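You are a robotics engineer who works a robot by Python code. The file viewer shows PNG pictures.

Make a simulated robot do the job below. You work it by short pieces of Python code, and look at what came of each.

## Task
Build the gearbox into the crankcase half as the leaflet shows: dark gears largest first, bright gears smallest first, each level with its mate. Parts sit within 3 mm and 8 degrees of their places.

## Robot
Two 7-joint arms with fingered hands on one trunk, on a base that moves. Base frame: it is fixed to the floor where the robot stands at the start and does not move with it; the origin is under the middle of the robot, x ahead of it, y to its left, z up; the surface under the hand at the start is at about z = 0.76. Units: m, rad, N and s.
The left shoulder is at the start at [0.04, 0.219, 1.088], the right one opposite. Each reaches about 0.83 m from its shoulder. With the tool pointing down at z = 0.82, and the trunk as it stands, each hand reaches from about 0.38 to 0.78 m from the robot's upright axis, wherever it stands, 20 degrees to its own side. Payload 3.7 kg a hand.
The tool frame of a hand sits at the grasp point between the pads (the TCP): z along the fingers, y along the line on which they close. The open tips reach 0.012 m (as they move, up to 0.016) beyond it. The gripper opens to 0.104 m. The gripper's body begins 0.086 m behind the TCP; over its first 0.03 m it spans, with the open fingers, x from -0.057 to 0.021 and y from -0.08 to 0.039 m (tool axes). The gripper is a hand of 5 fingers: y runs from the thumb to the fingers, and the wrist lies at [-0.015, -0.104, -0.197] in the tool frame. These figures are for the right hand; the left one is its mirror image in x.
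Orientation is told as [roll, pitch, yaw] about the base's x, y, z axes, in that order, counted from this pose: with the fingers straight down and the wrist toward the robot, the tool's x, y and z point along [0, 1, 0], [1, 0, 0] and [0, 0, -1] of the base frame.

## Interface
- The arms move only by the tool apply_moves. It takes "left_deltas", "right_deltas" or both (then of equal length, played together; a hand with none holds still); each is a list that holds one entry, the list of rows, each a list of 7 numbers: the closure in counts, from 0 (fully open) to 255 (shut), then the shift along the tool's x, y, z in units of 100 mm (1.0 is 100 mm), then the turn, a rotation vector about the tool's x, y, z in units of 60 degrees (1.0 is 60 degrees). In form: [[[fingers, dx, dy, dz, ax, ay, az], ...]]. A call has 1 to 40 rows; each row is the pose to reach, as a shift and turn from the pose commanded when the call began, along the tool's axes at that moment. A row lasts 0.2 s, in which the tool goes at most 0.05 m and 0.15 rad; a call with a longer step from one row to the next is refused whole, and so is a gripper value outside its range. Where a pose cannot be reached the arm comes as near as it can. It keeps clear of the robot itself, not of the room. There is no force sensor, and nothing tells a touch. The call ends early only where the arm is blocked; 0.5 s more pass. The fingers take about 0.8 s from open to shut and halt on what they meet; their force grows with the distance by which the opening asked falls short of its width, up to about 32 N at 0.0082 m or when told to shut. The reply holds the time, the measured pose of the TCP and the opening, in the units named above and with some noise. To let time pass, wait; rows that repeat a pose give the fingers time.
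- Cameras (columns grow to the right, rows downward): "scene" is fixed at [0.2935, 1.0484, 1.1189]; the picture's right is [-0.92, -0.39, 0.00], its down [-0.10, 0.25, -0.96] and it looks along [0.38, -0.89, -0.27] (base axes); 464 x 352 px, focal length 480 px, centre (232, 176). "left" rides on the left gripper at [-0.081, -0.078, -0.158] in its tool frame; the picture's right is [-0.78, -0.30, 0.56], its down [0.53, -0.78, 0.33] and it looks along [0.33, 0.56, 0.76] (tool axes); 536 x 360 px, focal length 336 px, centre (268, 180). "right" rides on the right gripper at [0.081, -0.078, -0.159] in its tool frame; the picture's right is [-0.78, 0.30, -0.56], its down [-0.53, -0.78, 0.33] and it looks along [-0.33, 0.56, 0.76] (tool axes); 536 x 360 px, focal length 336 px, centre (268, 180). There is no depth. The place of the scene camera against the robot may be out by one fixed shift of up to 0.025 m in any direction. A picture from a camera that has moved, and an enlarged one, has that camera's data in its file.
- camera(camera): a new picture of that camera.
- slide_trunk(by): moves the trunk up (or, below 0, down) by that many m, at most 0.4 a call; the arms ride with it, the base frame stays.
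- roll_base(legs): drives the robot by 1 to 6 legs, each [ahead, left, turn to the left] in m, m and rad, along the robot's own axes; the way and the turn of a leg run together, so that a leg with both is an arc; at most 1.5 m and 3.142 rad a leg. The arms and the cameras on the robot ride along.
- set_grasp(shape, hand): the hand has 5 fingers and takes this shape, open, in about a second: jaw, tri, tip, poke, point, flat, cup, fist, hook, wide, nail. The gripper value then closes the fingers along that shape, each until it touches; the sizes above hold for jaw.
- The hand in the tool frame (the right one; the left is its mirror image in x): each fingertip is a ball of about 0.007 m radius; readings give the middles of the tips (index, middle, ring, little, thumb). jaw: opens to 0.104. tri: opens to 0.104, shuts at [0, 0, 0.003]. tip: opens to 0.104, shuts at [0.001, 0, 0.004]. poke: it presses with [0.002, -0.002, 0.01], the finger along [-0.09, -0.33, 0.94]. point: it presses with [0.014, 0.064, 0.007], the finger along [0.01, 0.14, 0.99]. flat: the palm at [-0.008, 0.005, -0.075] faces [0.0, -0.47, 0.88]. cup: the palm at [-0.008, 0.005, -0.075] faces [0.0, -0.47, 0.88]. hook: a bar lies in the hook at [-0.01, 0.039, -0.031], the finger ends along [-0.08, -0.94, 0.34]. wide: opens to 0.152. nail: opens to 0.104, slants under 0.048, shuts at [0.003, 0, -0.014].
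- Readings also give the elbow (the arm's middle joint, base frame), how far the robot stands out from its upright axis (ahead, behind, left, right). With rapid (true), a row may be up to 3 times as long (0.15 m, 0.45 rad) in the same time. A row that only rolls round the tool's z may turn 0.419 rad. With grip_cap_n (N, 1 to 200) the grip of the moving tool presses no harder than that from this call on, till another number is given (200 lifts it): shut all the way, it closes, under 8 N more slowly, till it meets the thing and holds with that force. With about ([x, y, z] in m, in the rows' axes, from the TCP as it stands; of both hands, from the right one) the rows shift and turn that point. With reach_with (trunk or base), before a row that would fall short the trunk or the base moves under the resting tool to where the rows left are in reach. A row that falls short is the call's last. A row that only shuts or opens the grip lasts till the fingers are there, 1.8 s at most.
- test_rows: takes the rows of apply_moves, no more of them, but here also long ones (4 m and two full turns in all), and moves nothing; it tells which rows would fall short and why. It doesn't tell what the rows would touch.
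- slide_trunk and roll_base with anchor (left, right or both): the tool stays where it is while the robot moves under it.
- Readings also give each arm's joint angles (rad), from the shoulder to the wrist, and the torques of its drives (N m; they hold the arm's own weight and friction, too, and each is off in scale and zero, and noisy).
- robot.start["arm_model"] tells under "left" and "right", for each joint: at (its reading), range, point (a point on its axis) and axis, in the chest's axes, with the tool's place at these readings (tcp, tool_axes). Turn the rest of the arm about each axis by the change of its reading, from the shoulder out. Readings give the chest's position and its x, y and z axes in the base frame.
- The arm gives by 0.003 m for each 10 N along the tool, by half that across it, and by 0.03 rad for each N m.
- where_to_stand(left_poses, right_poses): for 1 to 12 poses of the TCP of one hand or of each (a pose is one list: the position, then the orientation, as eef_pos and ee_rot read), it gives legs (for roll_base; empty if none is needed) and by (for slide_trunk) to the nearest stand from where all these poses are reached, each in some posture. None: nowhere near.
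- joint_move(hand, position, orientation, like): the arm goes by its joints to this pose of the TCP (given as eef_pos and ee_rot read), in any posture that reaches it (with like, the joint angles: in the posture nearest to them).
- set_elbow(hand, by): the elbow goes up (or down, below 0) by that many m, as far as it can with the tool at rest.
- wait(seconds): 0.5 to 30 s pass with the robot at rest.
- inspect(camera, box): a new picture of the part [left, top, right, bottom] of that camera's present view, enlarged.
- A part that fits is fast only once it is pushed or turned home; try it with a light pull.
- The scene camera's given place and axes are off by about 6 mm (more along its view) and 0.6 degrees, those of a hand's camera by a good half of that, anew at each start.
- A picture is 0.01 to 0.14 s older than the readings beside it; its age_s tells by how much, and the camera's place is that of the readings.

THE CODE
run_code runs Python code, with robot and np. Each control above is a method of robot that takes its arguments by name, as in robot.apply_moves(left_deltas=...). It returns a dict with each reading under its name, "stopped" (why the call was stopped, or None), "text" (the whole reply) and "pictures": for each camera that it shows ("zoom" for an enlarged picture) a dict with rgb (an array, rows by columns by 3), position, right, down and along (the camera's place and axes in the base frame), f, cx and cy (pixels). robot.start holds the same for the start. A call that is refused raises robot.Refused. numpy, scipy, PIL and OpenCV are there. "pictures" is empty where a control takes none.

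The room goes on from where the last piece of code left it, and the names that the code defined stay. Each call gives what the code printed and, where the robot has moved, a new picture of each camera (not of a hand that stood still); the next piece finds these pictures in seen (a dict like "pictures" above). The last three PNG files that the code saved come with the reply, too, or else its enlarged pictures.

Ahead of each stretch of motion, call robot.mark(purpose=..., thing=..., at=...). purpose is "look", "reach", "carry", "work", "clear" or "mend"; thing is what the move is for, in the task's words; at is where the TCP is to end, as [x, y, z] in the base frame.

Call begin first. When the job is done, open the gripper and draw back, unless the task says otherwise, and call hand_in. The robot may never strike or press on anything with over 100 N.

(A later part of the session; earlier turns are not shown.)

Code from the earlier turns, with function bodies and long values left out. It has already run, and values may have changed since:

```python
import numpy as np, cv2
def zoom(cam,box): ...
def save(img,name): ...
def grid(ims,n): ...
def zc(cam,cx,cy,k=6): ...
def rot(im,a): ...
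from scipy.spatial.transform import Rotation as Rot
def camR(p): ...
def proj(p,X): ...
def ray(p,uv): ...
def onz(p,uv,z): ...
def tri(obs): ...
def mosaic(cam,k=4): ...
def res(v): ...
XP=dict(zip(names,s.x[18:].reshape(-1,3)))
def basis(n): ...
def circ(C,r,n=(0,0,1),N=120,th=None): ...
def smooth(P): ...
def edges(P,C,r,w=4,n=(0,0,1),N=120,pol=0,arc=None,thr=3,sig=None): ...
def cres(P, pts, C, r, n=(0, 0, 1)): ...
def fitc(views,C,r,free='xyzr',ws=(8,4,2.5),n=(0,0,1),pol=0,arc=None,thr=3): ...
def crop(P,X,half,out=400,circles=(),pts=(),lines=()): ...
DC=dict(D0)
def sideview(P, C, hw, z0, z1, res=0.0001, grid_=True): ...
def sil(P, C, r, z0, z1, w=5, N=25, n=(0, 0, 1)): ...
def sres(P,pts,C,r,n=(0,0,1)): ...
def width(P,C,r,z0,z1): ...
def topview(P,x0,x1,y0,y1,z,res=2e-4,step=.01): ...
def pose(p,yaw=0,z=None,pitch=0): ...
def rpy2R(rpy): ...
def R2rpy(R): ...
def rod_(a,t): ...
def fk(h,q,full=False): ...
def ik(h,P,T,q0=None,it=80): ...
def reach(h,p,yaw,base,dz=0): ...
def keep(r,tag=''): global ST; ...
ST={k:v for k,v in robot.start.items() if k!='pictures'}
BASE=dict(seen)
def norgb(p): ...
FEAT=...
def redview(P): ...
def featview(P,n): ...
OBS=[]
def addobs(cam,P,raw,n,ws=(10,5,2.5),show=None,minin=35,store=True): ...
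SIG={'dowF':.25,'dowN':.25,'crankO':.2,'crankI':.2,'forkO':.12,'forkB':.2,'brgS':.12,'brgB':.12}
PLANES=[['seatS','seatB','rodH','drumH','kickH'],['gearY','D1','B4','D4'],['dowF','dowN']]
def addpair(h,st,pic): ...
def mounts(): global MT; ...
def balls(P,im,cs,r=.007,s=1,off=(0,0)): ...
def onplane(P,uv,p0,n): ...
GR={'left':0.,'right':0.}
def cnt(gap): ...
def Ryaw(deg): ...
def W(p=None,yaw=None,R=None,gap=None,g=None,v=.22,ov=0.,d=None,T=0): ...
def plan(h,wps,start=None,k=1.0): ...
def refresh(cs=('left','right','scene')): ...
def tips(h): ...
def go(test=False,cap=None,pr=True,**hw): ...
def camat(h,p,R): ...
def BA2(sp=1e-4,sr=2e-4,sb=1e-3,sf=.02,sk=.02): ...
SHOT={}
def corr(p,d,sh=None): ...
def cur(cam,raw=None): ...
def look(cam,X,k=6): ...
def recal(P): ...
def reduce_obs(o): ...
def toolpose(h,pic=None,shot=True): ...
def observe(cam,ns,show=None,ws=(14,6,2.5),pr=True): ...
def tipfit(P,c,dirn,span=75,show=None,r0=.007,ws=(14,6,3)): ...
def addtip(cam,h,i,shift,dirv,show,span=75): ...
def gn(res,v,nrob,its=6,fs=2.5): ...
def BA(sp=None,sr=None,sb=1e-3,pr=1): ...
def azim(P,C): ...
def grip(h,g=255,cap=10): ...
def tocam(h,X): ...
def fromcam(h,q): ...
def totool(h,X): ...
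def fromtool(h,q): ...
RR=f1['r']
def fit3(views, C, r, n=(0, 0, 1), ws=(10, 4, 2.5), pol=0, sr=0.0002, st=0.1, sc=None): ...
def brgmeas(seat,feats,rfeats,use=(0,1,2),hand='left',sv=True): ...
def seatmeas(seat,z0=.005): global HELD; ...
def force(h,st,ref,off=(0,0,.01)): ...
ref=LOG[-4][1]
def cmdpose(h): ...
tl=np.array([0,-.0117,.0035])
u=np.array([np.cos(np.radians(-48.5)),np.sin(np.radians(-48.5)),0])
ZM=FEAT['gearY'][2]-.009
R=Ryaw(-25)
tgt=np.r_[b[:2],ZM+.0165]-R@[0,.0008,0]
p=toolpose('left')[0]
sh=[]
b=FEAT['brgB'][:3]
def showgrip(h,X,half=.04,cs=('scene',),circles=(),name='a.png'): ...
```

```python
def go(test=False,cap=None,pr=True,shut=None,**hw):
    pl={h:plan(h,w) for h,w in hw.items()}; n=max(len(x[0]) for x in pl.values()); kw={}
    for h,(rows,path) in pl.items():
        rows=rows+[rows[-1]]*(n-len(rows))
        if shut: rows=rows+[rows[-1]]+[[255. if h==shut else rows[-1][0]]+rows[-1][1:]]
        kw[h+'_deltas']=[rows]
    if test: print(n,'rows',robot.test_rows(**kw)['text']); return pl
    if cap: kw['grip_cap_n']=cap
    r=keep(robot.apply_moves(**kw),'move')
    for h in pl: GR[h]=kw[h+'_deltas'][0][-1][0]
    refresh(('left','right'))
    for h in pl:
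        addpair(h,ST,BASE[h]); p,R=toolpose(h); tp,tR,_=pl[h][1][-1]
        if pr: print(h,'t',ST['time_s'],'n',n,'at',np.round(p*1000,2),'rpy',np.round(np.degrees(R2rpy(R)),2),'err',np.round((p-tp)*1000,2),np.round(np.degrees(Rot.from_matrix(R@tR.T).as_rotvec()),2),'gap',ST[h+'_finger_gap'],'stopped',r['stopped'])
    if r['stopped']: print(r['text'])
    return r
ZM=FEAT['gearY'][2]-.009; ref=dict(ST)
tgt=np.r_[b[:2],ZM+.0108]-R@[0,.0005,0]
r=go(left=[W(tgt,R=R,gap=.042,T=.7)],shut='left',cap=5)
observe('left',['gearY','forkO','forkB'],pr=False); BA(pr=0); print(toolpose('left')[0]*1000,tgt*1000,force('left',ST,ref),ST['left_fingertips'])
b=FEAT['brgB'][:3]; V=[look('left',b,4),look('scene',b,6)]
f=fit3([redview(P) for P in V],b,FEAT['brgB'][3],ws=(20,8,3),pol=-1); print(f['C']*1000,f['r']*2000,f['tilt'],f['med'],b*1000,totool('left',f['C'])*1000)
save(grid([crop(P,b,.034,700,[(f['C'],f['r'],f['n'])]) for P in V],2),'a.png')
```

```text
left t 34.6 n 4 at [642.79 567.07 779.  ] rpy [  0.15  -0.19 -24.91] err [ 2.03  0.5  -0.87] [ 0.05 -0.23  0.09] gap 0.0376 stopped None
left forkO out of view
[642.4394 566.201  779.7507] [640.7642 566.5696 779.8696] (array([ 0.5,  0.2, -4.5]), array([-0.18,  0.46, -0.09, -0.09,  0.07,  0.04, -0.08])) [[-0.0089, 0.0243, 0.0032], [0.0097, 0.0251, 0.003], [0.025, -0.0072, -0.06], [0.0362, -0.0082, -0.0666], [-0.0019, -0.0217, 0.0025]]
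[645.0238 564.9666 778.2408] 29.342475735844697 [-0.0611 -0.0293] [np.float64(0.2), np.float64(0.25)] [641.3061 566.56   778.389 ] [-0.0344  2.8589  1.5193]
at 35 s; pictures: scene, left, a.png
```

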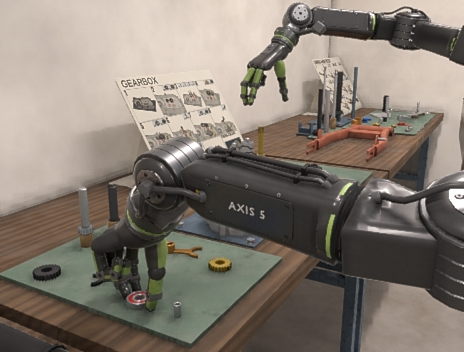

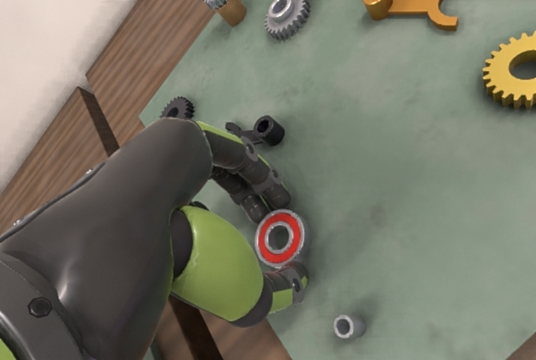

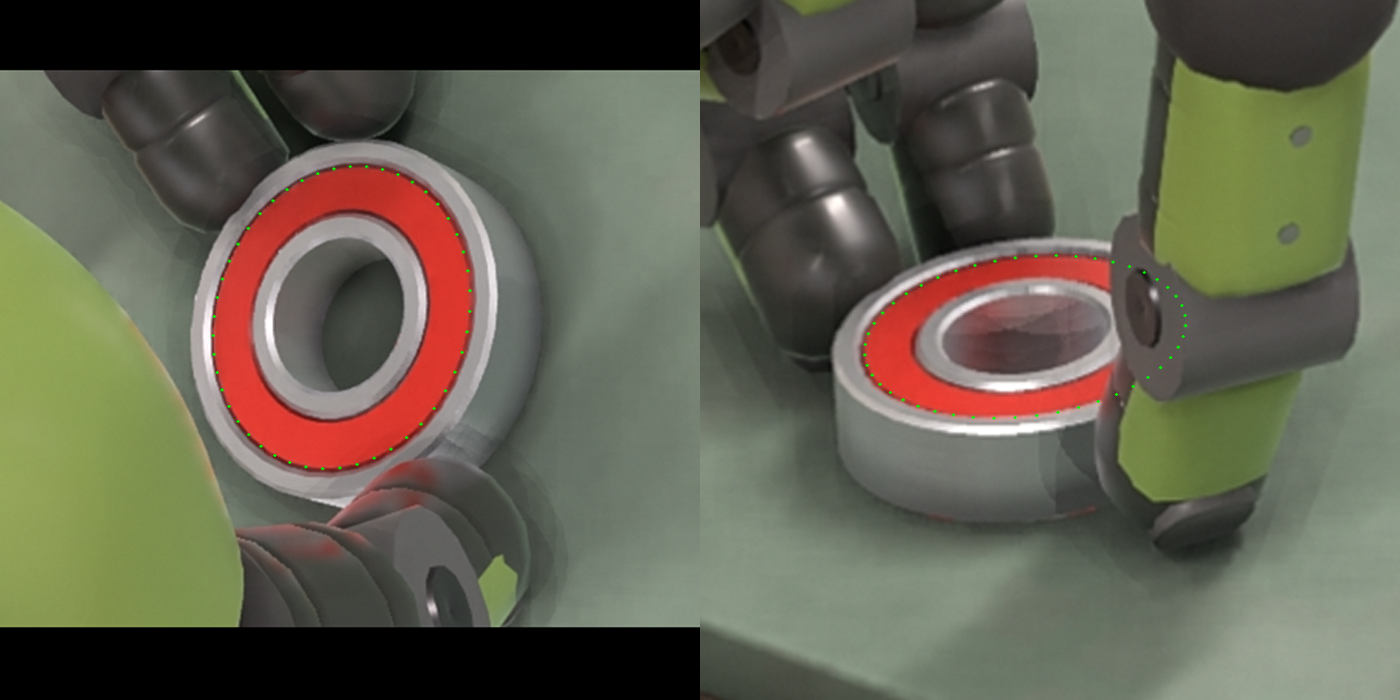

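```python
HELD=totool('left',f['C']); RR=f['r']; RB=RR
def cmdstart(h):
    p,R=toolpose(h); return p+cmdpose(h),R
def go(test=False,cap=None,pr=True,shut=None,sync=False,**hw):
    pl={h:plan(h,w,cmdstart(h) if sync else None) for h,w in hw.items()}; n=max(len(x[0]) for x in pl.values()); kw={}
    for h,(rows,path) in pl.items():
        rows=rows+[rows[-1]]*(n-len(rows))
        if shut: rows=rows+[rows[-1]]+[[255. if h==shut else rows[-1][0]]+rows[-1][1:]]
        kw[h+'_deltas']=[rows]
    if test: print(n,'rows',robot.test_rows(**kw)['text']); return pl
    if cap: kw['grip_cap_n']=cap
    r=keep(robot.apply_moves(**kw),'move')
    for h in pl: GR[h]=kw[h+'_deltas'][0][-1][0]
    refresh(('left','right'))
    for h in pl:
        addpair(h,ST,BASE[h]); p,R=toolpose(h); tp,tR,_=pl[h][1][-1]
        if pr: print(h,'t',ST['time_s'],'n',n,'at',np.round(p*1000,2),'rpy',np.round(np.degrees(R2rpy(R)),2),'err',np.round((p-tp)*1000,2),np.round(np.degrees(Rot.from_matrix(R@tR.T).as_rotvec()),2),'gap',ST[h+'_finger_gap'],'stopped',r['stopped'])
    if r['stopped']: print(r['text'])
    return r
R=Ryaw(-25); S=FEAT['seatB'][:3]; tgt=S+[0,0,.0096+.008]-R@HELD
robot.mark(purpose='carry',thing='big bearing',at=(tgt-[0,0,.008]).tolist())
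p=toolpose('left')[0]
r=go(left=[W(p+[0,0,.065],v=.10),W(np.r_[tgt[:2],p[2]+.065],R=R,ov=.5),W(tgt,v=.07,ov=.35)],sync=True)
ref=dict(ST)
f,bot=brgmeas('seatB',['drumH','kickH','dowN'],['rodH','drumH','kickH']); print(ST['left_fingertips'],cmdpose('left')*1000)
```

```text
left t 39.9 n 21 at [619.66 113.06 809.82] rpy [  0.18   0.05 -24.95] err [ 1.36  1.48 -0.23] [ 0.18 -0.03  0.05] gap 0.0315 stopped None
left dowN out of view
top-seat [ 0.6569  0.3942 15.2071] bottom-seat [0.7316 0.575  5.609 ] tilt [-0.446  -1.0794] [np.float64(0.17), np.float64(0.38), np.float64(0.14)] in hand [-0.1856  2.6372  3.2798] tcp [619.1747 112.0631 809.4982]
[[-0.0091, 0.0235, 0.0044], [0.0098, 0.0225, 0.0032], [0.0249, -0.0059, -0.064], [0.0375, -0.0055, -0.0688], [-0.0005, -0.0202, 0.0039]] [-0.2562 -0.725  -0.3929]
at 40 s; pictures: scene, left, a.png
```

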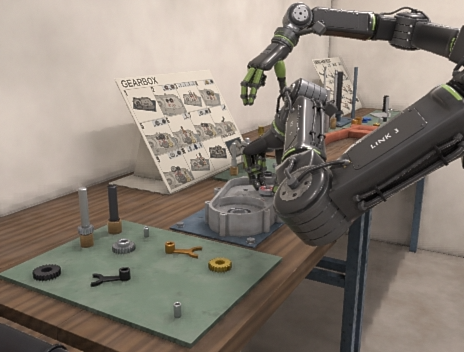

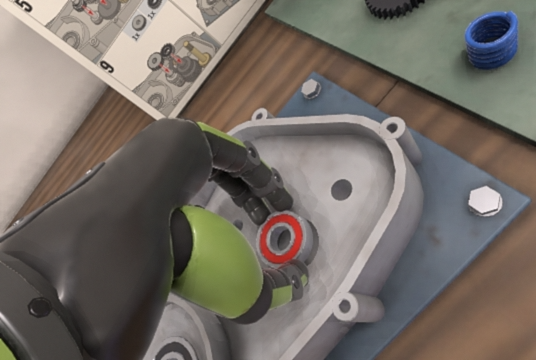

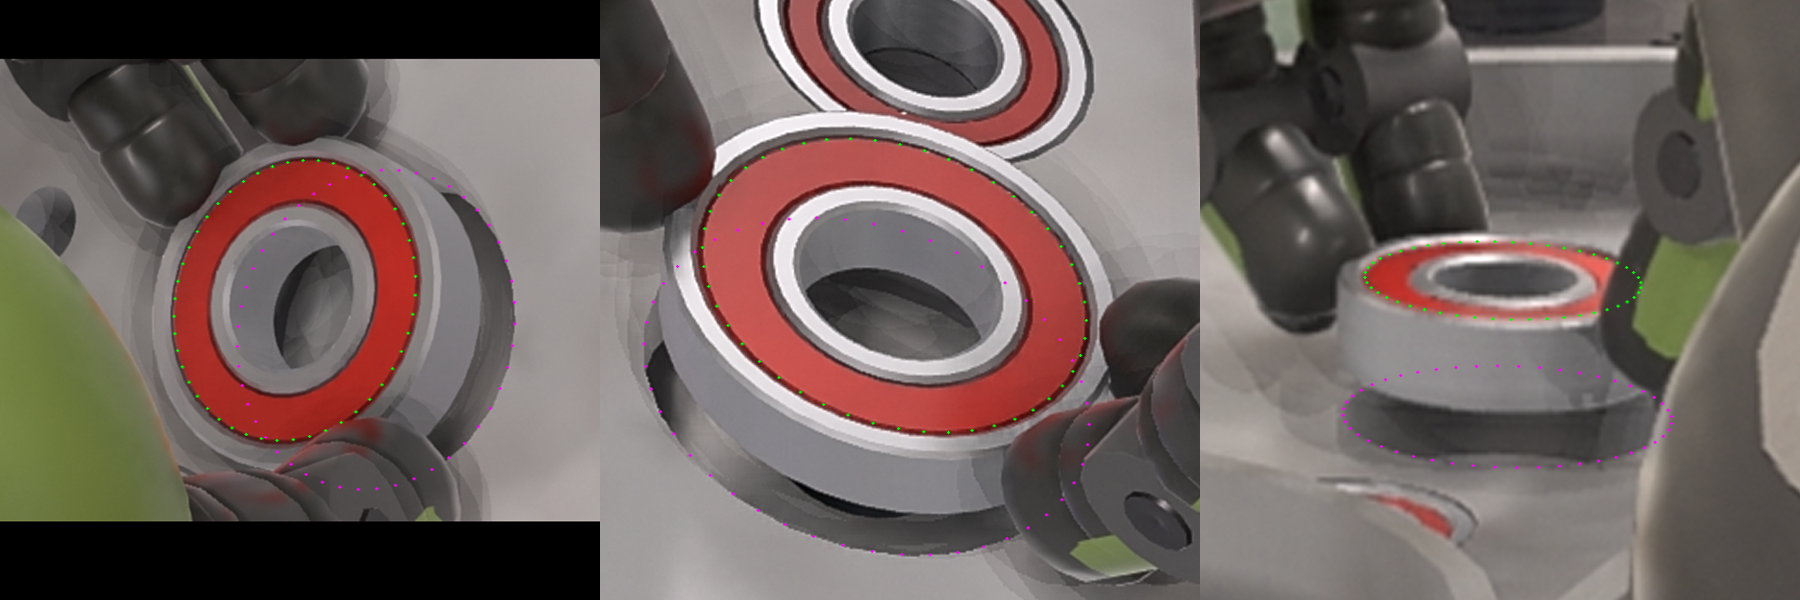

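```python
HELD=totool('left',f['C']); p0=toolpose('left')[0]; S=FEAT['seatB'][:3]; d=S+[0,0,.0015]-bot; print(d*1000)
r=go(left=[W(d=d,T=.6)])
f,bot=brgmeas('seatB',['drumH','kickH'],['drumH','kickH']); print('moved',(toolpose('left')[0]-p0)*1000,ST['left_fingertips'],force('left',ST,ref))
```

```text
[-0.7316 -0.575  -4.109 ]
left t 40.7 n 3 at [618.31 110.94 805.53] rpy [  0.18   0.11 -24.95] err [-0.14 -0.55  0.14] [0.04 0.05 0.  ] gap 0.0315 stopped None
top-seat [-0.1743 -1.0605 12.6853] bottom-seat [-0.0181 -0.8663  3.0886] tilt [-0.9322 -1.1594] [np.float64(0.98), np.float64(0.36), np.float64(0.2)] in hand [-0.9326  2.063   2.4105] tcp [619.131  111.0151 806.0833]
moved [-0.0437 -1.048  -3.4149] [[-0.0091, 0.0235, 0.0044], [0.0098, 0.0225, 0.0032], [0.0249, -0.0059, -0.064], [0.0375, -0.0055, -0.0688], [-0.0005, -0.0202, 0.0039]] (array([ 0.2, -0.6,  0.4]), array([ 0.25, -0.53, -0.29,  0.04, -0.07, -0.05,  0.04]))
at 41 s; pictures: scene, left, a.png
```

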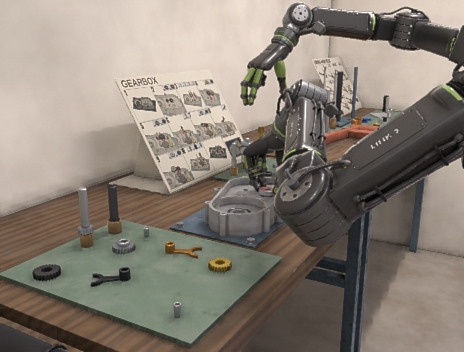

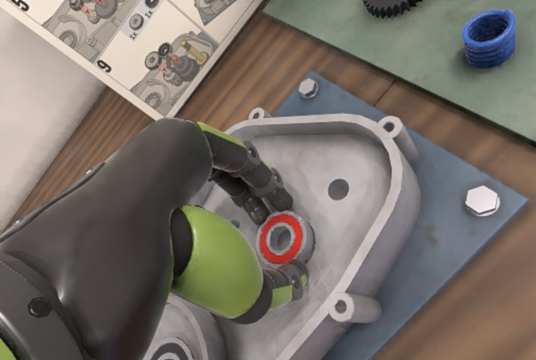

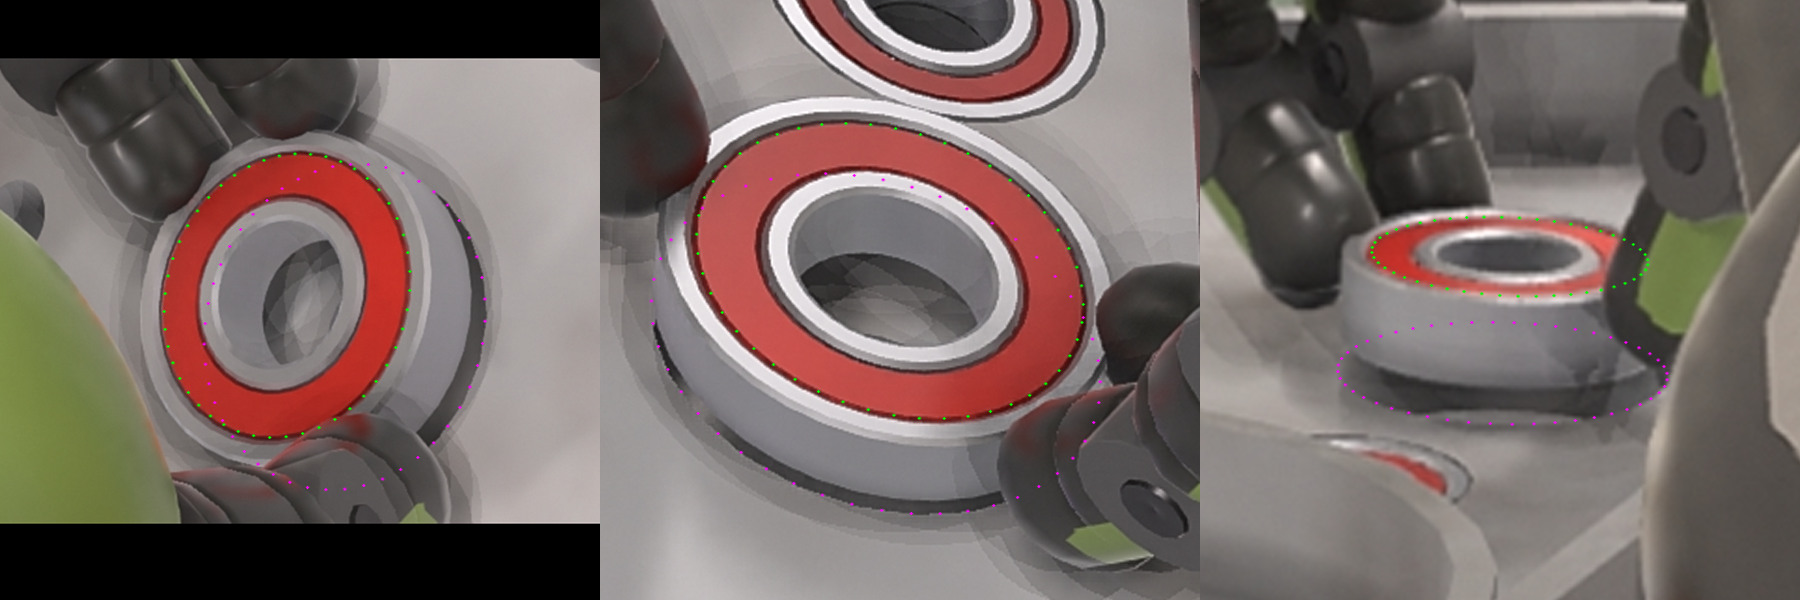

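```python
zr=FEAT['dowF'][2]
sh=[]
for n in['b4','b5','b6']:
    X=XP[n]+(FEAT['kickH'][:3]-XP['kickH']); FEAT[n]=np.r_[X[:2],zr,.0031]; SIG[n]=.15
PLANES[2]=['dowF','dowN','b4','b5','b6']
observe('right',['b5','b6'],sh,ws=(10,5,2.5)); observe('left',['b4','b5','b6'],sh,ws=(14,6,3)); observe('scene',['b6'],sh,ws=(5,2.5))
def heldobs(name,C,r,n,views,pol=0,red=False,sig=.06,show=None,ws=(8,3)):
    FEAT[name]=np.r_[C,r]
    for P in views:
        Q=recal(P); Q=redview(Q) if red else Q
        f=fitc([Q],C,r,free='xyr',ws=ws,n=n,pol=pol); Cc=f['C']
        if len(f['E'][0])<30 or f['med']>.7: print('skip',P['cam'],f['med']); continue
        OBS.append(dict(cam=P['cam'],raw=norgb(P['raw']),n=name,t=ST['time_s'],uv=proj(Q,Cc),ang=f['r']/np.linalg.norm(Cc-Q['position'])*(1+DC[P['cam']][6]),R=camR(P['raw']),sig=sig))
V=[look('left',f['C'],4.5),look('right',f['C'],6),look('scene',f['C'],6)]
heldobs('h1',f['C'],f['r'],f['n'],V,-1,True); BA(pr=1)
f=fit3([redview(recal(P)) for P in V],FEAT['h1'][:3],RR,n=f['n'],pol=-1,sr=1e-4,ws=(5,2.5)); S=FEAT['seatB'][:3]; bot=f['C']-f['n']*.0096
print((bot-S)*1000,f['tilt'],f['med'],totool('left',f['C'])*1000,toolpose('left')[0]*1000,p0*1000)
save(grid(sh,6),'a.png')
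```

```text
right b5 ok [0.47 0.43] dr -0.05 med 0.56 [72]
right b6 ok [ 0.75 -0.08] dr -0.08 med 0.19 [93]
left b4 BAD [ 0.36 -0.07] dr -0.03 med 0.88 [62]
left b5 BAD [ 0.67 -0.12] dr -0.20 med 1.16 [40]
left b6 ok [ 0.73 -0.2 ] dr -0.15 med 0.12 [95]
scene b6 ok [ 1.13 -1.45] dr -0.37 med 0.23 [113]
cost 79.3 n 139 base [0.1976 0.5977 0.7916]
left [-3.39 -1.25 -4.97  0.91 -2.81 -2.31 -6.7 ] sd [0.35 0.39 0.62 1.16 0.9  0.75 2.22]
right [ 2.06 -3.04  3.31 -4.81  1.31  6.09  5.  ] sd [0.51 0.58 0.77 1.16 1.22 0.87 2.15]
scene [-8.28  4.95  3.21 -4.48 -1.27 -1.59  1.77] sd [0.86 0.61 3.42 0.45 0.8  0.58 3.84]
('left', 40.7) [-0.75 -0.5   0.26  0.11 -0.18 -0.12]
('right', 40.7) [ 0.83  0.39  0.2  -0.15  0.23  0.18]
rms mm 0.036 [('right', 'h1', 40.7, array([ 0.35, -0.08]))]
[ 0.036  -0.8297  3.0809] [-1.1848 -1.3628] [np.float64(0.45), np.float64(0.41), np.float64(0.29)] [-0.9075  2.0008  2.262 ] [619.1884 110.9843 805.9395] [619.1747 112.0631 809.4982]
at 41 s; pictures: a.png
```

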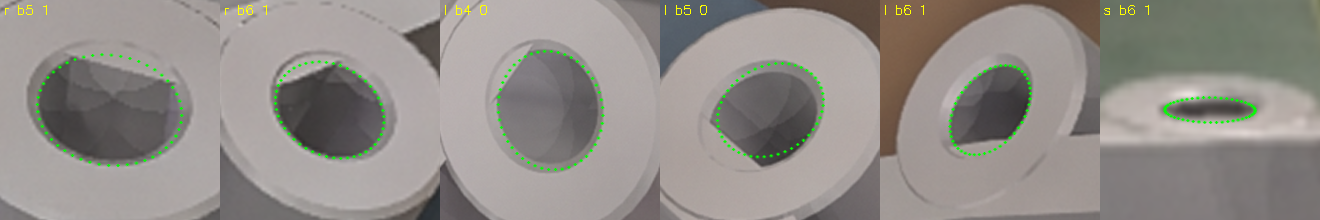

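```python
OBS=[o for o in OBS if o['n'] not in('b4','b5','b6','h1')]
for o in OBS:
    if o['t']>=39.9:
        P=corr(o['raw'],DC[o['cam']],SHOT.get((o['cam'],o['t']))); print(o['cam'],o['t'],o['n'],np.round(proj(P,FEAT[o['n']][:3])-o['uv'],2),len(o['pts']))
BA(pr=1)
for k in SHOT:
    if k[0]=='right':
        raw=[o['raw'] for o in OBS if (o['cam'],o['t'])==k][0]; print(k,raw['position']*1000,corr(raw,DC['right'],SHOT[k])['position']*1000,corr(raw,DC['right'],SHOT[k])['along'])
for vs in([0],[1,2],[0,2],[0,1]):
    g=fit3([redview(recal(V[i])) for i in vs],f['C'],RR,n=f['n'],pol=-1,sr=1e-6 if len(vs)==1 else 1e-4,ws=(5,2.5)); print(vs,(g['C']-FEAT['seatB'][:3])*1000,g['r']*2000,g['tilt'],g['med'],totool('left',g['C'])*1000)
```

```text
left 39.9 kickH [ 0.08 -0.03] 40
right 39.9 drumH [ 0.11 -0.08] 40
right 39.9 kickH [-0.07  0.12] 40
left 40.7 kickH [-0.43  0.1 ] 40
right 40.7 drumH [0. 0.] 40
right 40.7 kickH [-0.27  0.35] 40
cost 71.5 n 132 base [0.1642 0.5732 0.8349]
left [-3.42 -1.32 -4.99  0.6  -2.63 -2.21 -6.63] sd [0.36 0.4  0.63 1.18 0.91 0.76 2.23]
right [ 1.97 -3.09  3.41 -4.87  1.52  5.89  4.69] sd [0.53 0.58 0.78 1.16 1.25 0.87 2.17]
scene [-8.25  5.04  3.61 -4.4  -1.29 -1.6   1.47] sd [0.86 0.62 3.45 0.46 0.8  0.59 3.89]
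('left', 40.7) [-0.82 -0.5   0.12  0.07 -0.12 -0.01]
('right', 40.7) [ 0.85  0.43  0.12 -0.06  0.26 -0.04]
rms mm 0.024 []
('right', 0) [ 346.    31.5 1241.7] [ 350.2225   30.5574 1241.1424] [ 0.5526 -0.3381 -0.7618]
('right', 3.0) [ 506.   182.  1241.1] [ 510.0682  181.4605 1240.5529] [ 0.5501 -0.3409 -0.7623]
('right', 7.5) [ 586.9 -125.5 1127.4] [ 591.6402 -121.2141 1127.4699] [ 0.5778  0.2923 -0.7621]
('right', 14.3) [ 589.2 -125.6 1127.9] [ 592.2192 -122.2412 1127.5924] [ 0.5761  0.294  -0.7627]
('right', 15.2) [ 589.5 -125.8 1127.7] [ 592.5504 -122.378  1127.3725] [ 0.5759  0.2941 -0.7628]
('right', 16.2) [ 589.2 -125.7 1127.9] [ 592.217  -122.3082 1127.6224] [ 0.5761  0.2942 -0.7626]
('right', 18.5) [ 588.9 -125.6 1128. ] [ 591.9068 -122.272  1127.6076] [ 0.5764  0.2939 -0.7625]
('right', 20.0) [ 588.9 -125.5 1128. ] [ 591.9938 -122.0718 1127.6668] [ 0.5761  0.294  -0.7626]
('right', 21.8) [ 588.2 -124.7 1127.4] [ 590.7965 -120.5833 1127.9603] [ 0.5776  0.2913 -0.7626]
('right', 23.8) [ 588.  -126.1 1129.5] [ 591.9105 -122.1133 1128.2688] [ 0.5764  0.2933 -0.7627]
('right', 25.7) [ 587.5 -126.  1129.6] [ 591.4236 -122.1302 1128.478 ] [ 0.5767  0.2932 -0.7625]
('right', 26.9) [ 587.5 -125.8 1129.7] [ 591.4181 -121.9011 1128.4956] [ 0.5767  0.2932 -0.7625]
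('right', 28.1) [ 588.2 -126.4 1129.5] [ 592.0371 -122.4183 1128.3517] [ 0.5766  0.2931 -0.7626]
('right', 39.9) [ 587.9 -124.8 1128.1] [ 592.1236 -121.7172 1127.8613] [ 0.5762  0.2925 -0.7632]
('right', 40.7) [ 587.9 -124.8 1128.1] [ 592.1264 -121.7082 1127.8699] [ 0.5762  0.2925 -0.7632]
[0] [ 0.1892 -0.9664 12.3538] 29.34247578853456 [-0.8758 -2.5701] [np.float64(0.3)] [-0.6952  2.3535  2.7423]
[1, 2] [-0.2872 -1.1874 12.6282] 29.42751858027892 [-1.0875 -1.3145] [np.float64(0.29), np.float64(0.22)] [-1.0956  2.0143  2.4672]
[0, 2] [ 0.1428 -0.8577 12.7171] 29.17831646613874 [-0.2802 -0.9946] [np.float64(0.1), np.float64(0.11)] [-0.615   2.2649  2.3794]
[0, 1] [-0.1821 -1.0972 12.7975] 29.219801805638074 [-1.5303 -2.3245] [np.float64(0.4), np.float64(0.85)] [-0.9689  2.0712  2.2982]
at 41 s; pictures: none, as the robot has not moved
```

```python
S=FEAT['seatB']; ims=[]
for P,arc in zip(V,[None,None,None]):
    P=recal(P); a=azim(P,S[:3]); e=edges(P,S[:3],S[3],6,arc=(a-55,a+55),N=40); rr=cres(P,e,S[:3],S[3]); print(P['cam'],'rim px',np.round(rr[::3],1),'mm/px %.3f'%(np.linalg.norm(S[:3]-P['position'])/P['f']*1000))
g=fit3([redview(recal(V[i])) for i in(0,1,2)],f['C'],RR,n=f['n'],pol=-1,sr=1e-4,ws=(5,2.5))
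for P in V:
    P=recal(P); Q=redview(P)
    fo=fitc([Q],g['C'],RR,free='xyr',ws=(5,2.5),n=g['n'],pol=-1); fi=fitc([Q],g['C'],.0103,free='xyr',ws=(8,4,2.5),n=g['n'],pol=1)
    print(P['cam'],(fo['C']-S[:3])*1000,fo['r']*2000,(fi['C']-S[:3])*1000,fi['r']*2000)
    ims.append(crop(P,g['C'],.024,620,[(fo['C'],fo['r'],g['n']),(S[:3],S[3]),(fi['C'],fi['r'],g['n']),(g['C']-.0089*g['n'],.0173,g['n'])]))
save(grid(ims,3),'a.png')
```

```text
left rim px [-0.7 -0.3  0.2 -0.3  1.1  0.4  0.6  0.7  0.7  1.2  0.7] mm/px 0.142
right rim px [-0.2 -0.2  0.4 -0.3  0.5 -0.1 -0.3  0.2 -0.3  0.2 -0.2] mm/px 0.202
scene rim px [ 0.3 -0.1  0.1 -0.3 -2.4 -3.4 -3.9 -4.  -2.9 -2.3  0.1  0.2  0.1 -0.1] mm/px 0.360
left [ 0.1481 -0.852  12.6826] 29.08721946023378 [ 0.154  -0.837  12.6826] 20.57385491518878
right [-0.3019 -1.2303 12.6826] 29.46555995792173 [-0.141  -1.2152 12.6826] 20.361003404727146
scene [ 0.079  -0.9347 12.6826] 29.187933357298114 [ 0.1614 -0.8736 12.6826] 20.42542865008606
at 41 s; pictures: a.png
```

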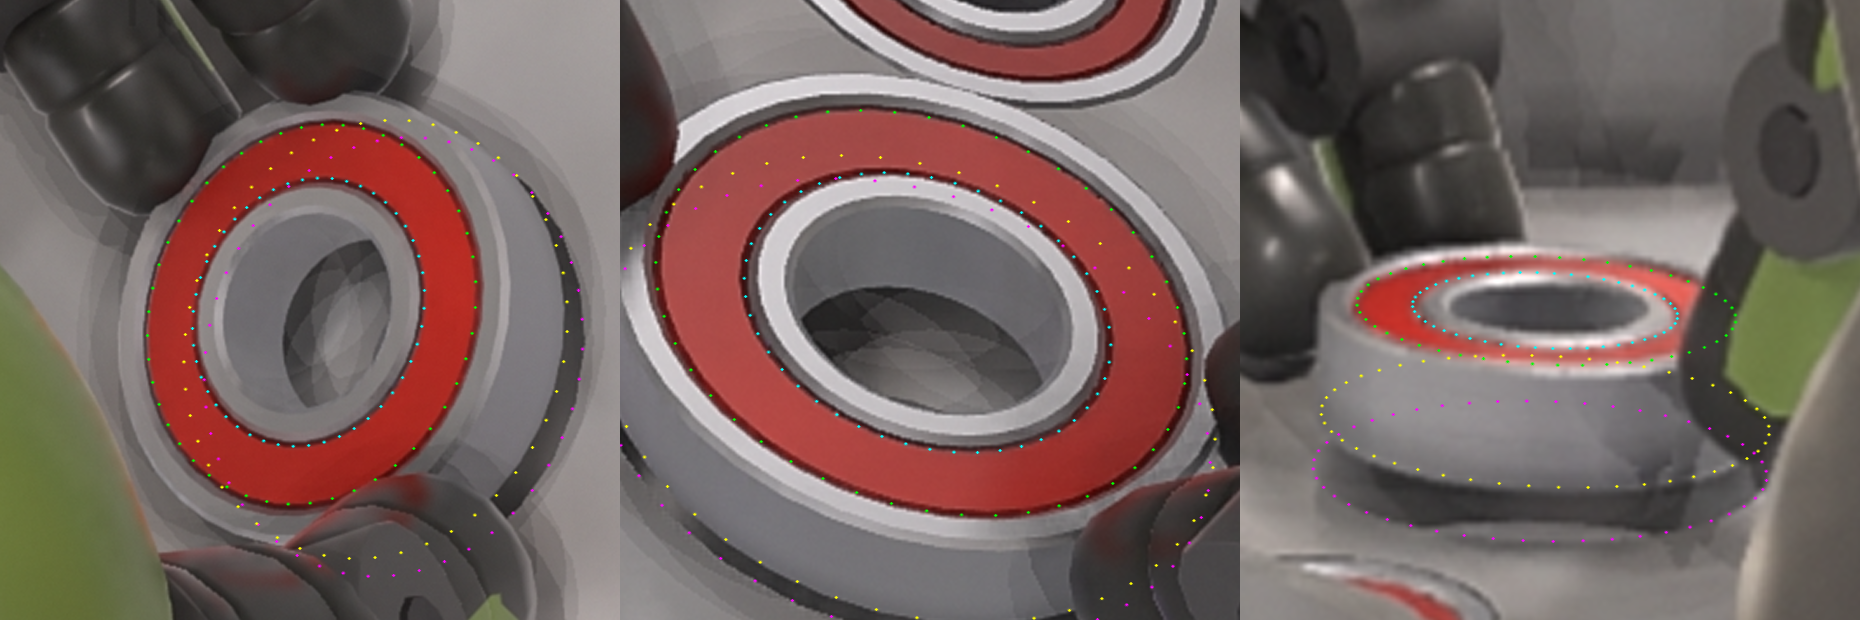

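```python
def brgpose(seat,feats,rfeats,r_in,C0,n0):
    observe('left',feats,ws=(20,8,3),pr=False); observe('right',rfeats,ws=(20,8,3),pr=False); BA(pr=0)
    S=FEAT[seat]; V=[look('left',C0,4.5),look('right',C0,6),look('scene',C0,6)]
    f=fit3([redview(P) for P in V],C0,RR,n=n0,pol=-1,sr=1e-4,ws=(16,6,2.5)); g=fit3([redview(P) for P in V],f['C'],r_in,n=f['n'],pol=1,sr=1e-4,ws=(6,2.5))
    C=(f['C']+g['C'])/2; bot=C-f['n']*.0096
    print('top',(f['C']-S[:3])*1000,(g['C']-S[:3])*1000,'bottom',(bot-S[:3])*1000,'tilt',f['tilt'],f['med'],'in hand',totool('left',C)*1000,'tcp',toolpose('left')[0]*1000)
    save(grid([crop(P,C-[0,0,.003],.028,600,[(C,f['r'],f['n']),(S[:3],S[3])]) for P in V],3),'a.png'); return C,f['n'],bot
d=np.array([-.00017,.00077,-.0026])
r=go(left=[W(d=d,T=.6)]); print(force('left',ST,ref))
C,n,bot=brgpose('seatB',['kickH'],['drumH','kickH'],.0102,g['C']+d,g['n'])
```

```text
left t 41.4 n 3 at [617.91 111.99 803.72] rpy [  0.17   0.11 -24.96] err [-1.05  0.2   0.24] [-0.01  0.01 -0.01] gap 0.0315 stopped None
(array([ 0.5, -0.7, -0.5]), array([ 0.25,  0.17, -0.3 ,  0.15, -0.04, -0.02,  0.08]))
top [-0.5404 -0.9649  9.8152] [-0.3074 -0.9769  9.739 ] bottom [-0.2788 -0.7928  0.1798] tilt [-0.8663 -1.0633] [np.float64(1.32), np.float64(0.27), np.float64(0.19)] in hand [-0.6135  2.5092  3.1436] tcp [618.2873 111.0328 803.9465]
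at 41 s; pictures: scene, a.png
```

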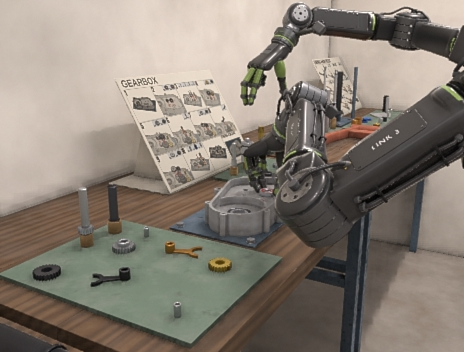

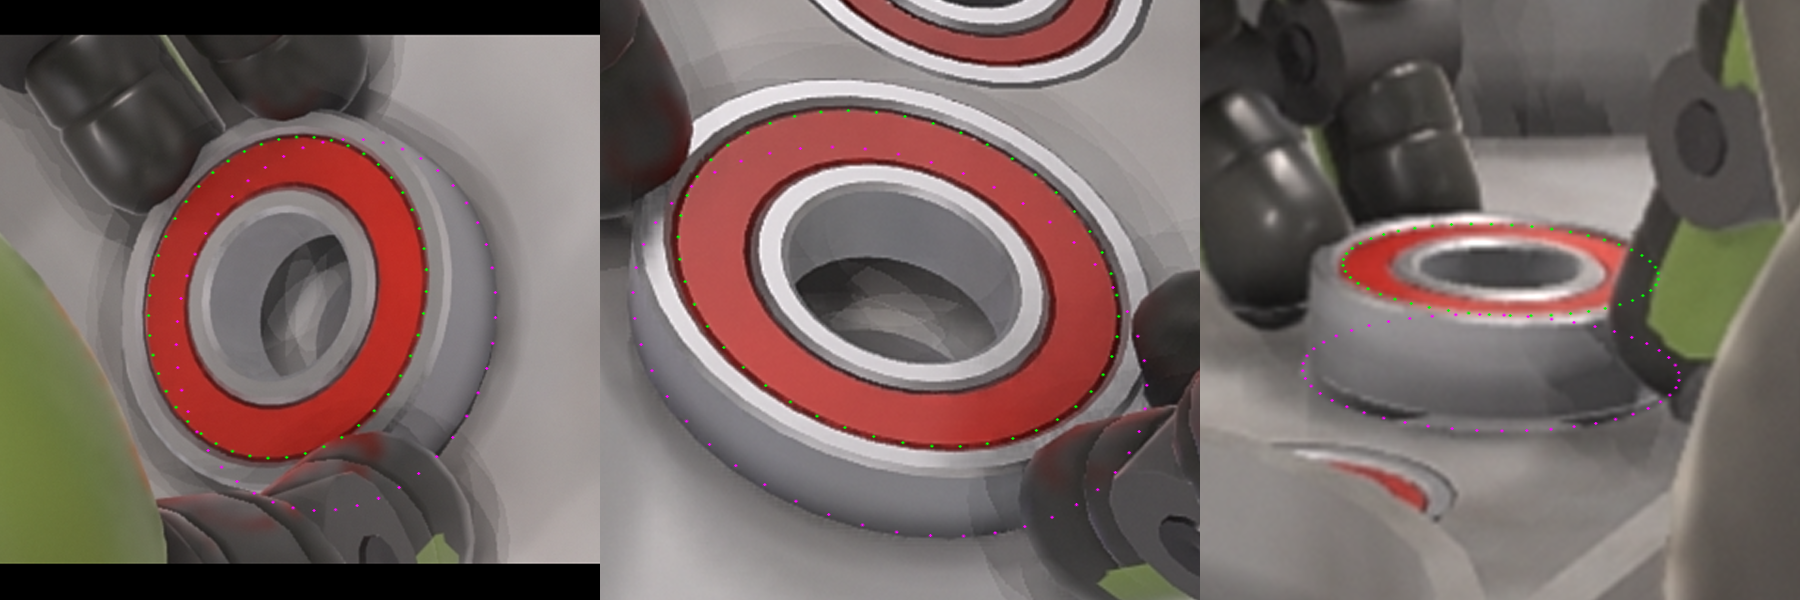

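```python
d=np.array([.0004,.0012,-.0012])
r=go(left=[W(d=d,T=.6)]); print(force('left',ST,ref))
C,n,bot=brgpose('seatB',['kickH'],['drumH','kickH'],.0102,C+d*.6,n)
```

```text
left t 42.3 n 3 at [620.29 111.97 803.2 ] rpy [  0.13  -0.06 -24.98] err [ 1.6  -0.27  0.45] [-0.1  -0.13 -0.01] gap 0.0311 stopped None
(array([ 0.1,  0.1, -1.9]), array([ 0.91, -0.44,  0.06, -0.46,  0.08, -0.03, -0.01]))
top [-0.3271  0.8107  8.8353] [-0.4121  0.7821  8.7959] bottom [-0.2626  0.6865 -0.7832] tilt [-0.6391  0.6561] [np.float64(0.31), np.float64(0.48), np.float64(0.14)] in hand [-0.8365  1.5878  2.7347] tcp [619.2613 112.5988 802.5718]
at 42 s; pictures: scene, a.png
```

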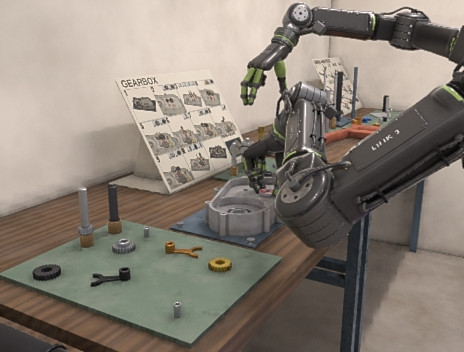

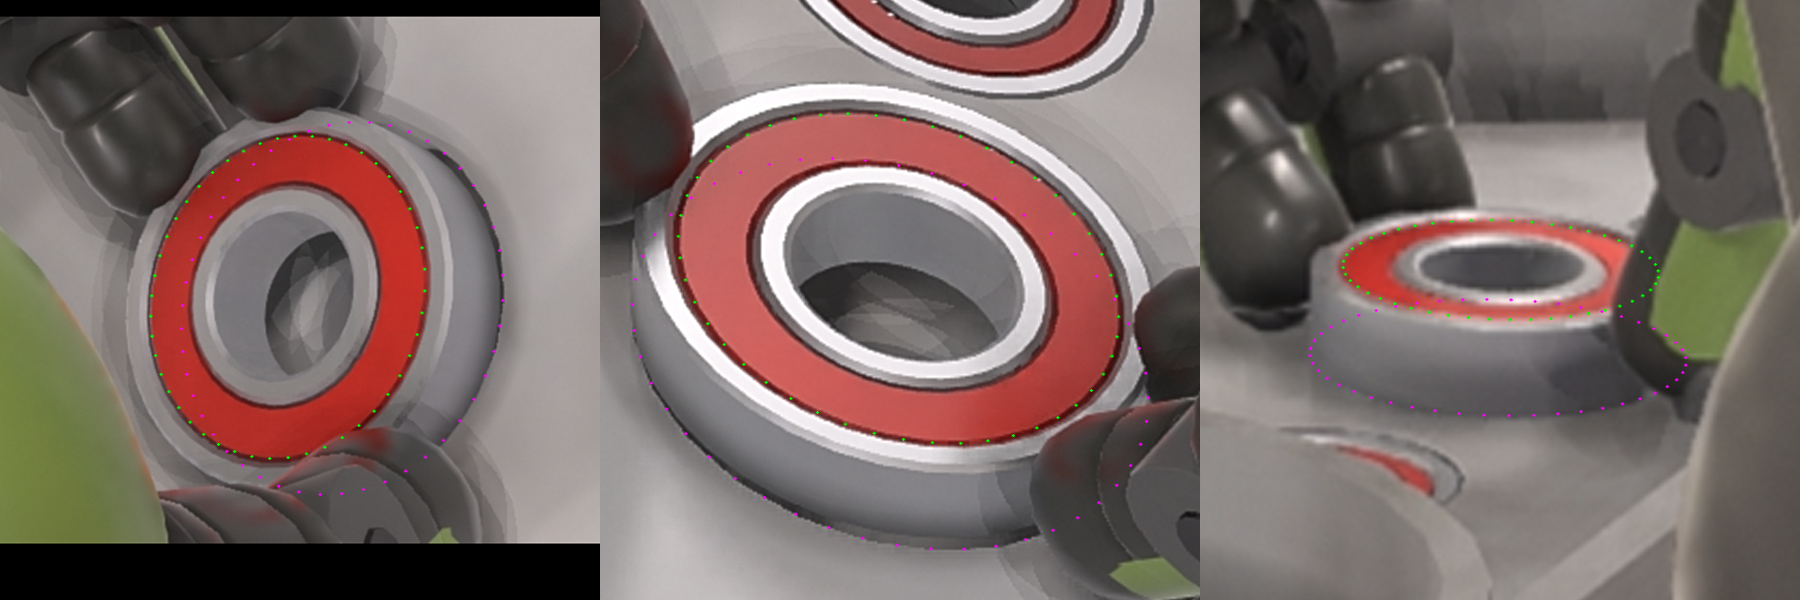

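```python
r=go(left=[W(d=[.0001,-.0008,-.0004],T=.4),W(gap=.043,T=.4)])
observe('left',['kickH'],pr=False); observe('right',['drumH','kickH'],pr=False); BA(pr=0)
f=seatmeas('seatB')
```

```text
left t 44.1 n 5 at [619.37 111.99 801.81] rpy [  0.16   0.03 -24.95] err [ 0.01  0.19 -0.36] [0.06 0.06 0.03] gap 0.041 stopped None
top-seat [ 0.8924 -0.5342  5.0536] tilt [10.0254 -3.9003] [np.float64(0.25), np.float64(0.92)]
at 44 s; pictures: scene, left, a.png
```

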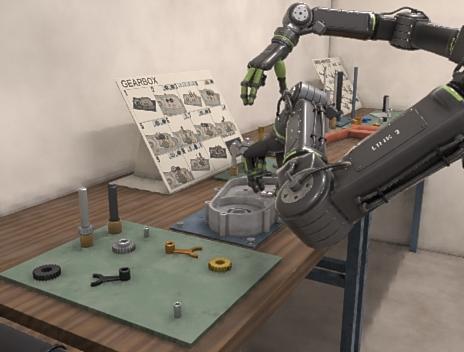

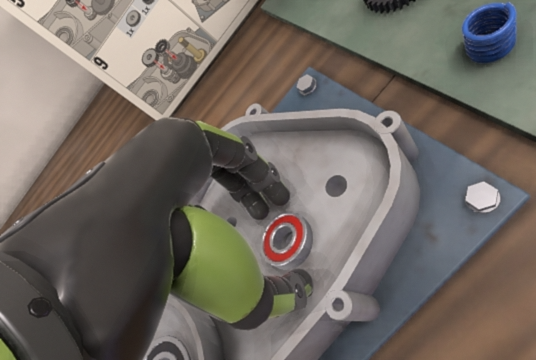

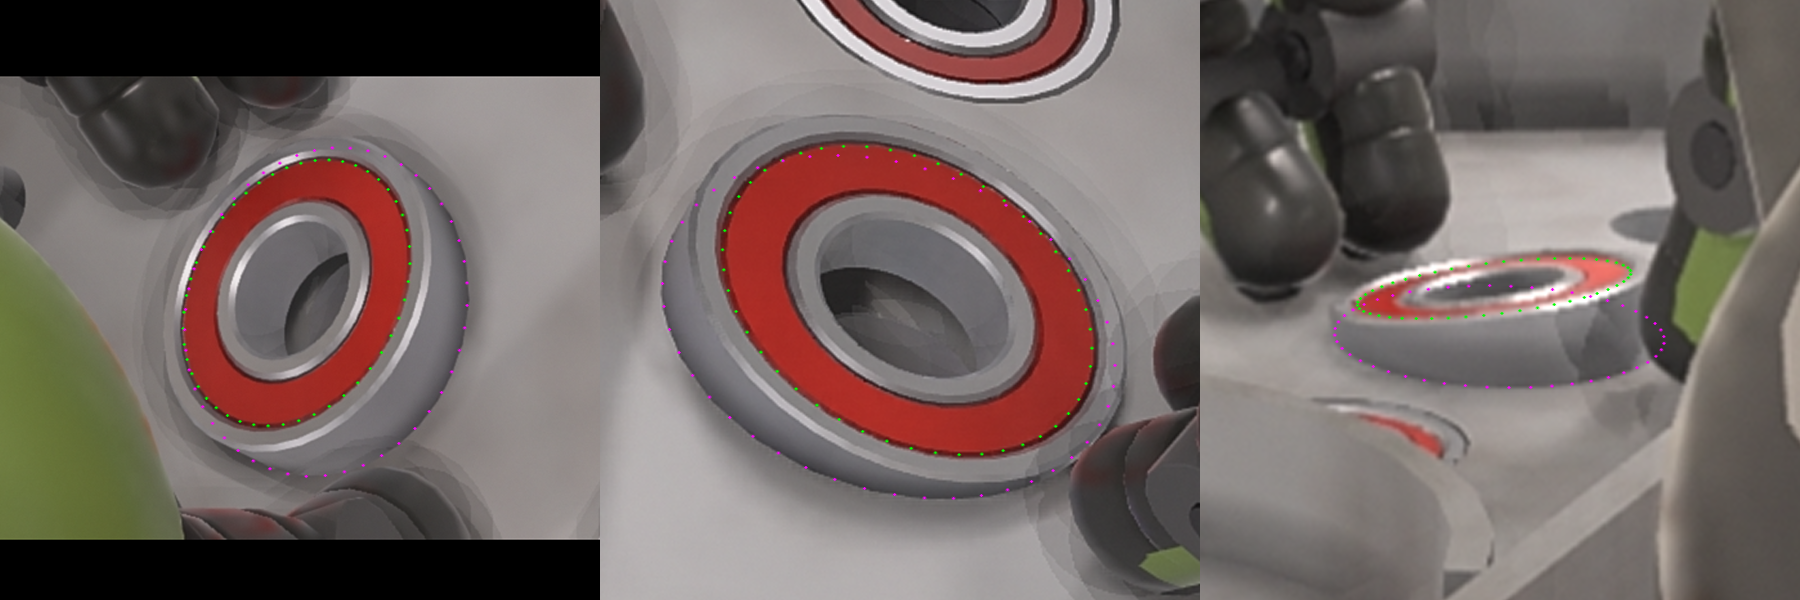

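```python
S=FEAT['seatB'][:3]; a=np.radians(159); u=np.array([np.cos(a),np.sin(a),0]); tl=np.array([0,-.0282,.0033]); p,R=toolpose('left')
t1=S+u*.0112+[0,0,.021]-R@tl; t2=S+u*.0128+[0,0,.0105]-R@tl
robot.mark(purpose='mend',thing='big bearing',at=t2.tolist())
r=go(left=[W(np.r_[p[:2],t1[2]],v=.05),W(t1,ov=.2,v=.06),W(t2,T=1.0)],sync=True)
observe('left',['kickH'],pr=False); observe('right',['drumH','kickH'],pr=False); BA(pr=0); print((fromtool('left',tl)-FEAT['seatB'][:3])*1000,force('left',ST,ref),cmdpose('left')*1000)
f=seatmeas('seatB')
```

```text
left t 46.5 n 10 at [635.68 102.2  804.5 ] rpy [  0.23   0.04 -24.99] err [ 1.36 -0.86 -0.31] [ 0.07 -0.03 -0.04] gap 0.0428 stopped None
[-10.7373   4.3507  10.2607] (array([ 0.4, -0.6, -0.5]), array([ 1.34, -0.86, -0.41, -0.38,  0.01, -0.06, -0.01])) [-1.2983  0.8642 -0.1122]
top-seat [-0.0626 -0.2896 -0.5706] tilt [ 0.6955 -0.5128] [np.float64(0.21), np.float64(0.43)]
at 47 s; pictures: scene, left, a.png
```

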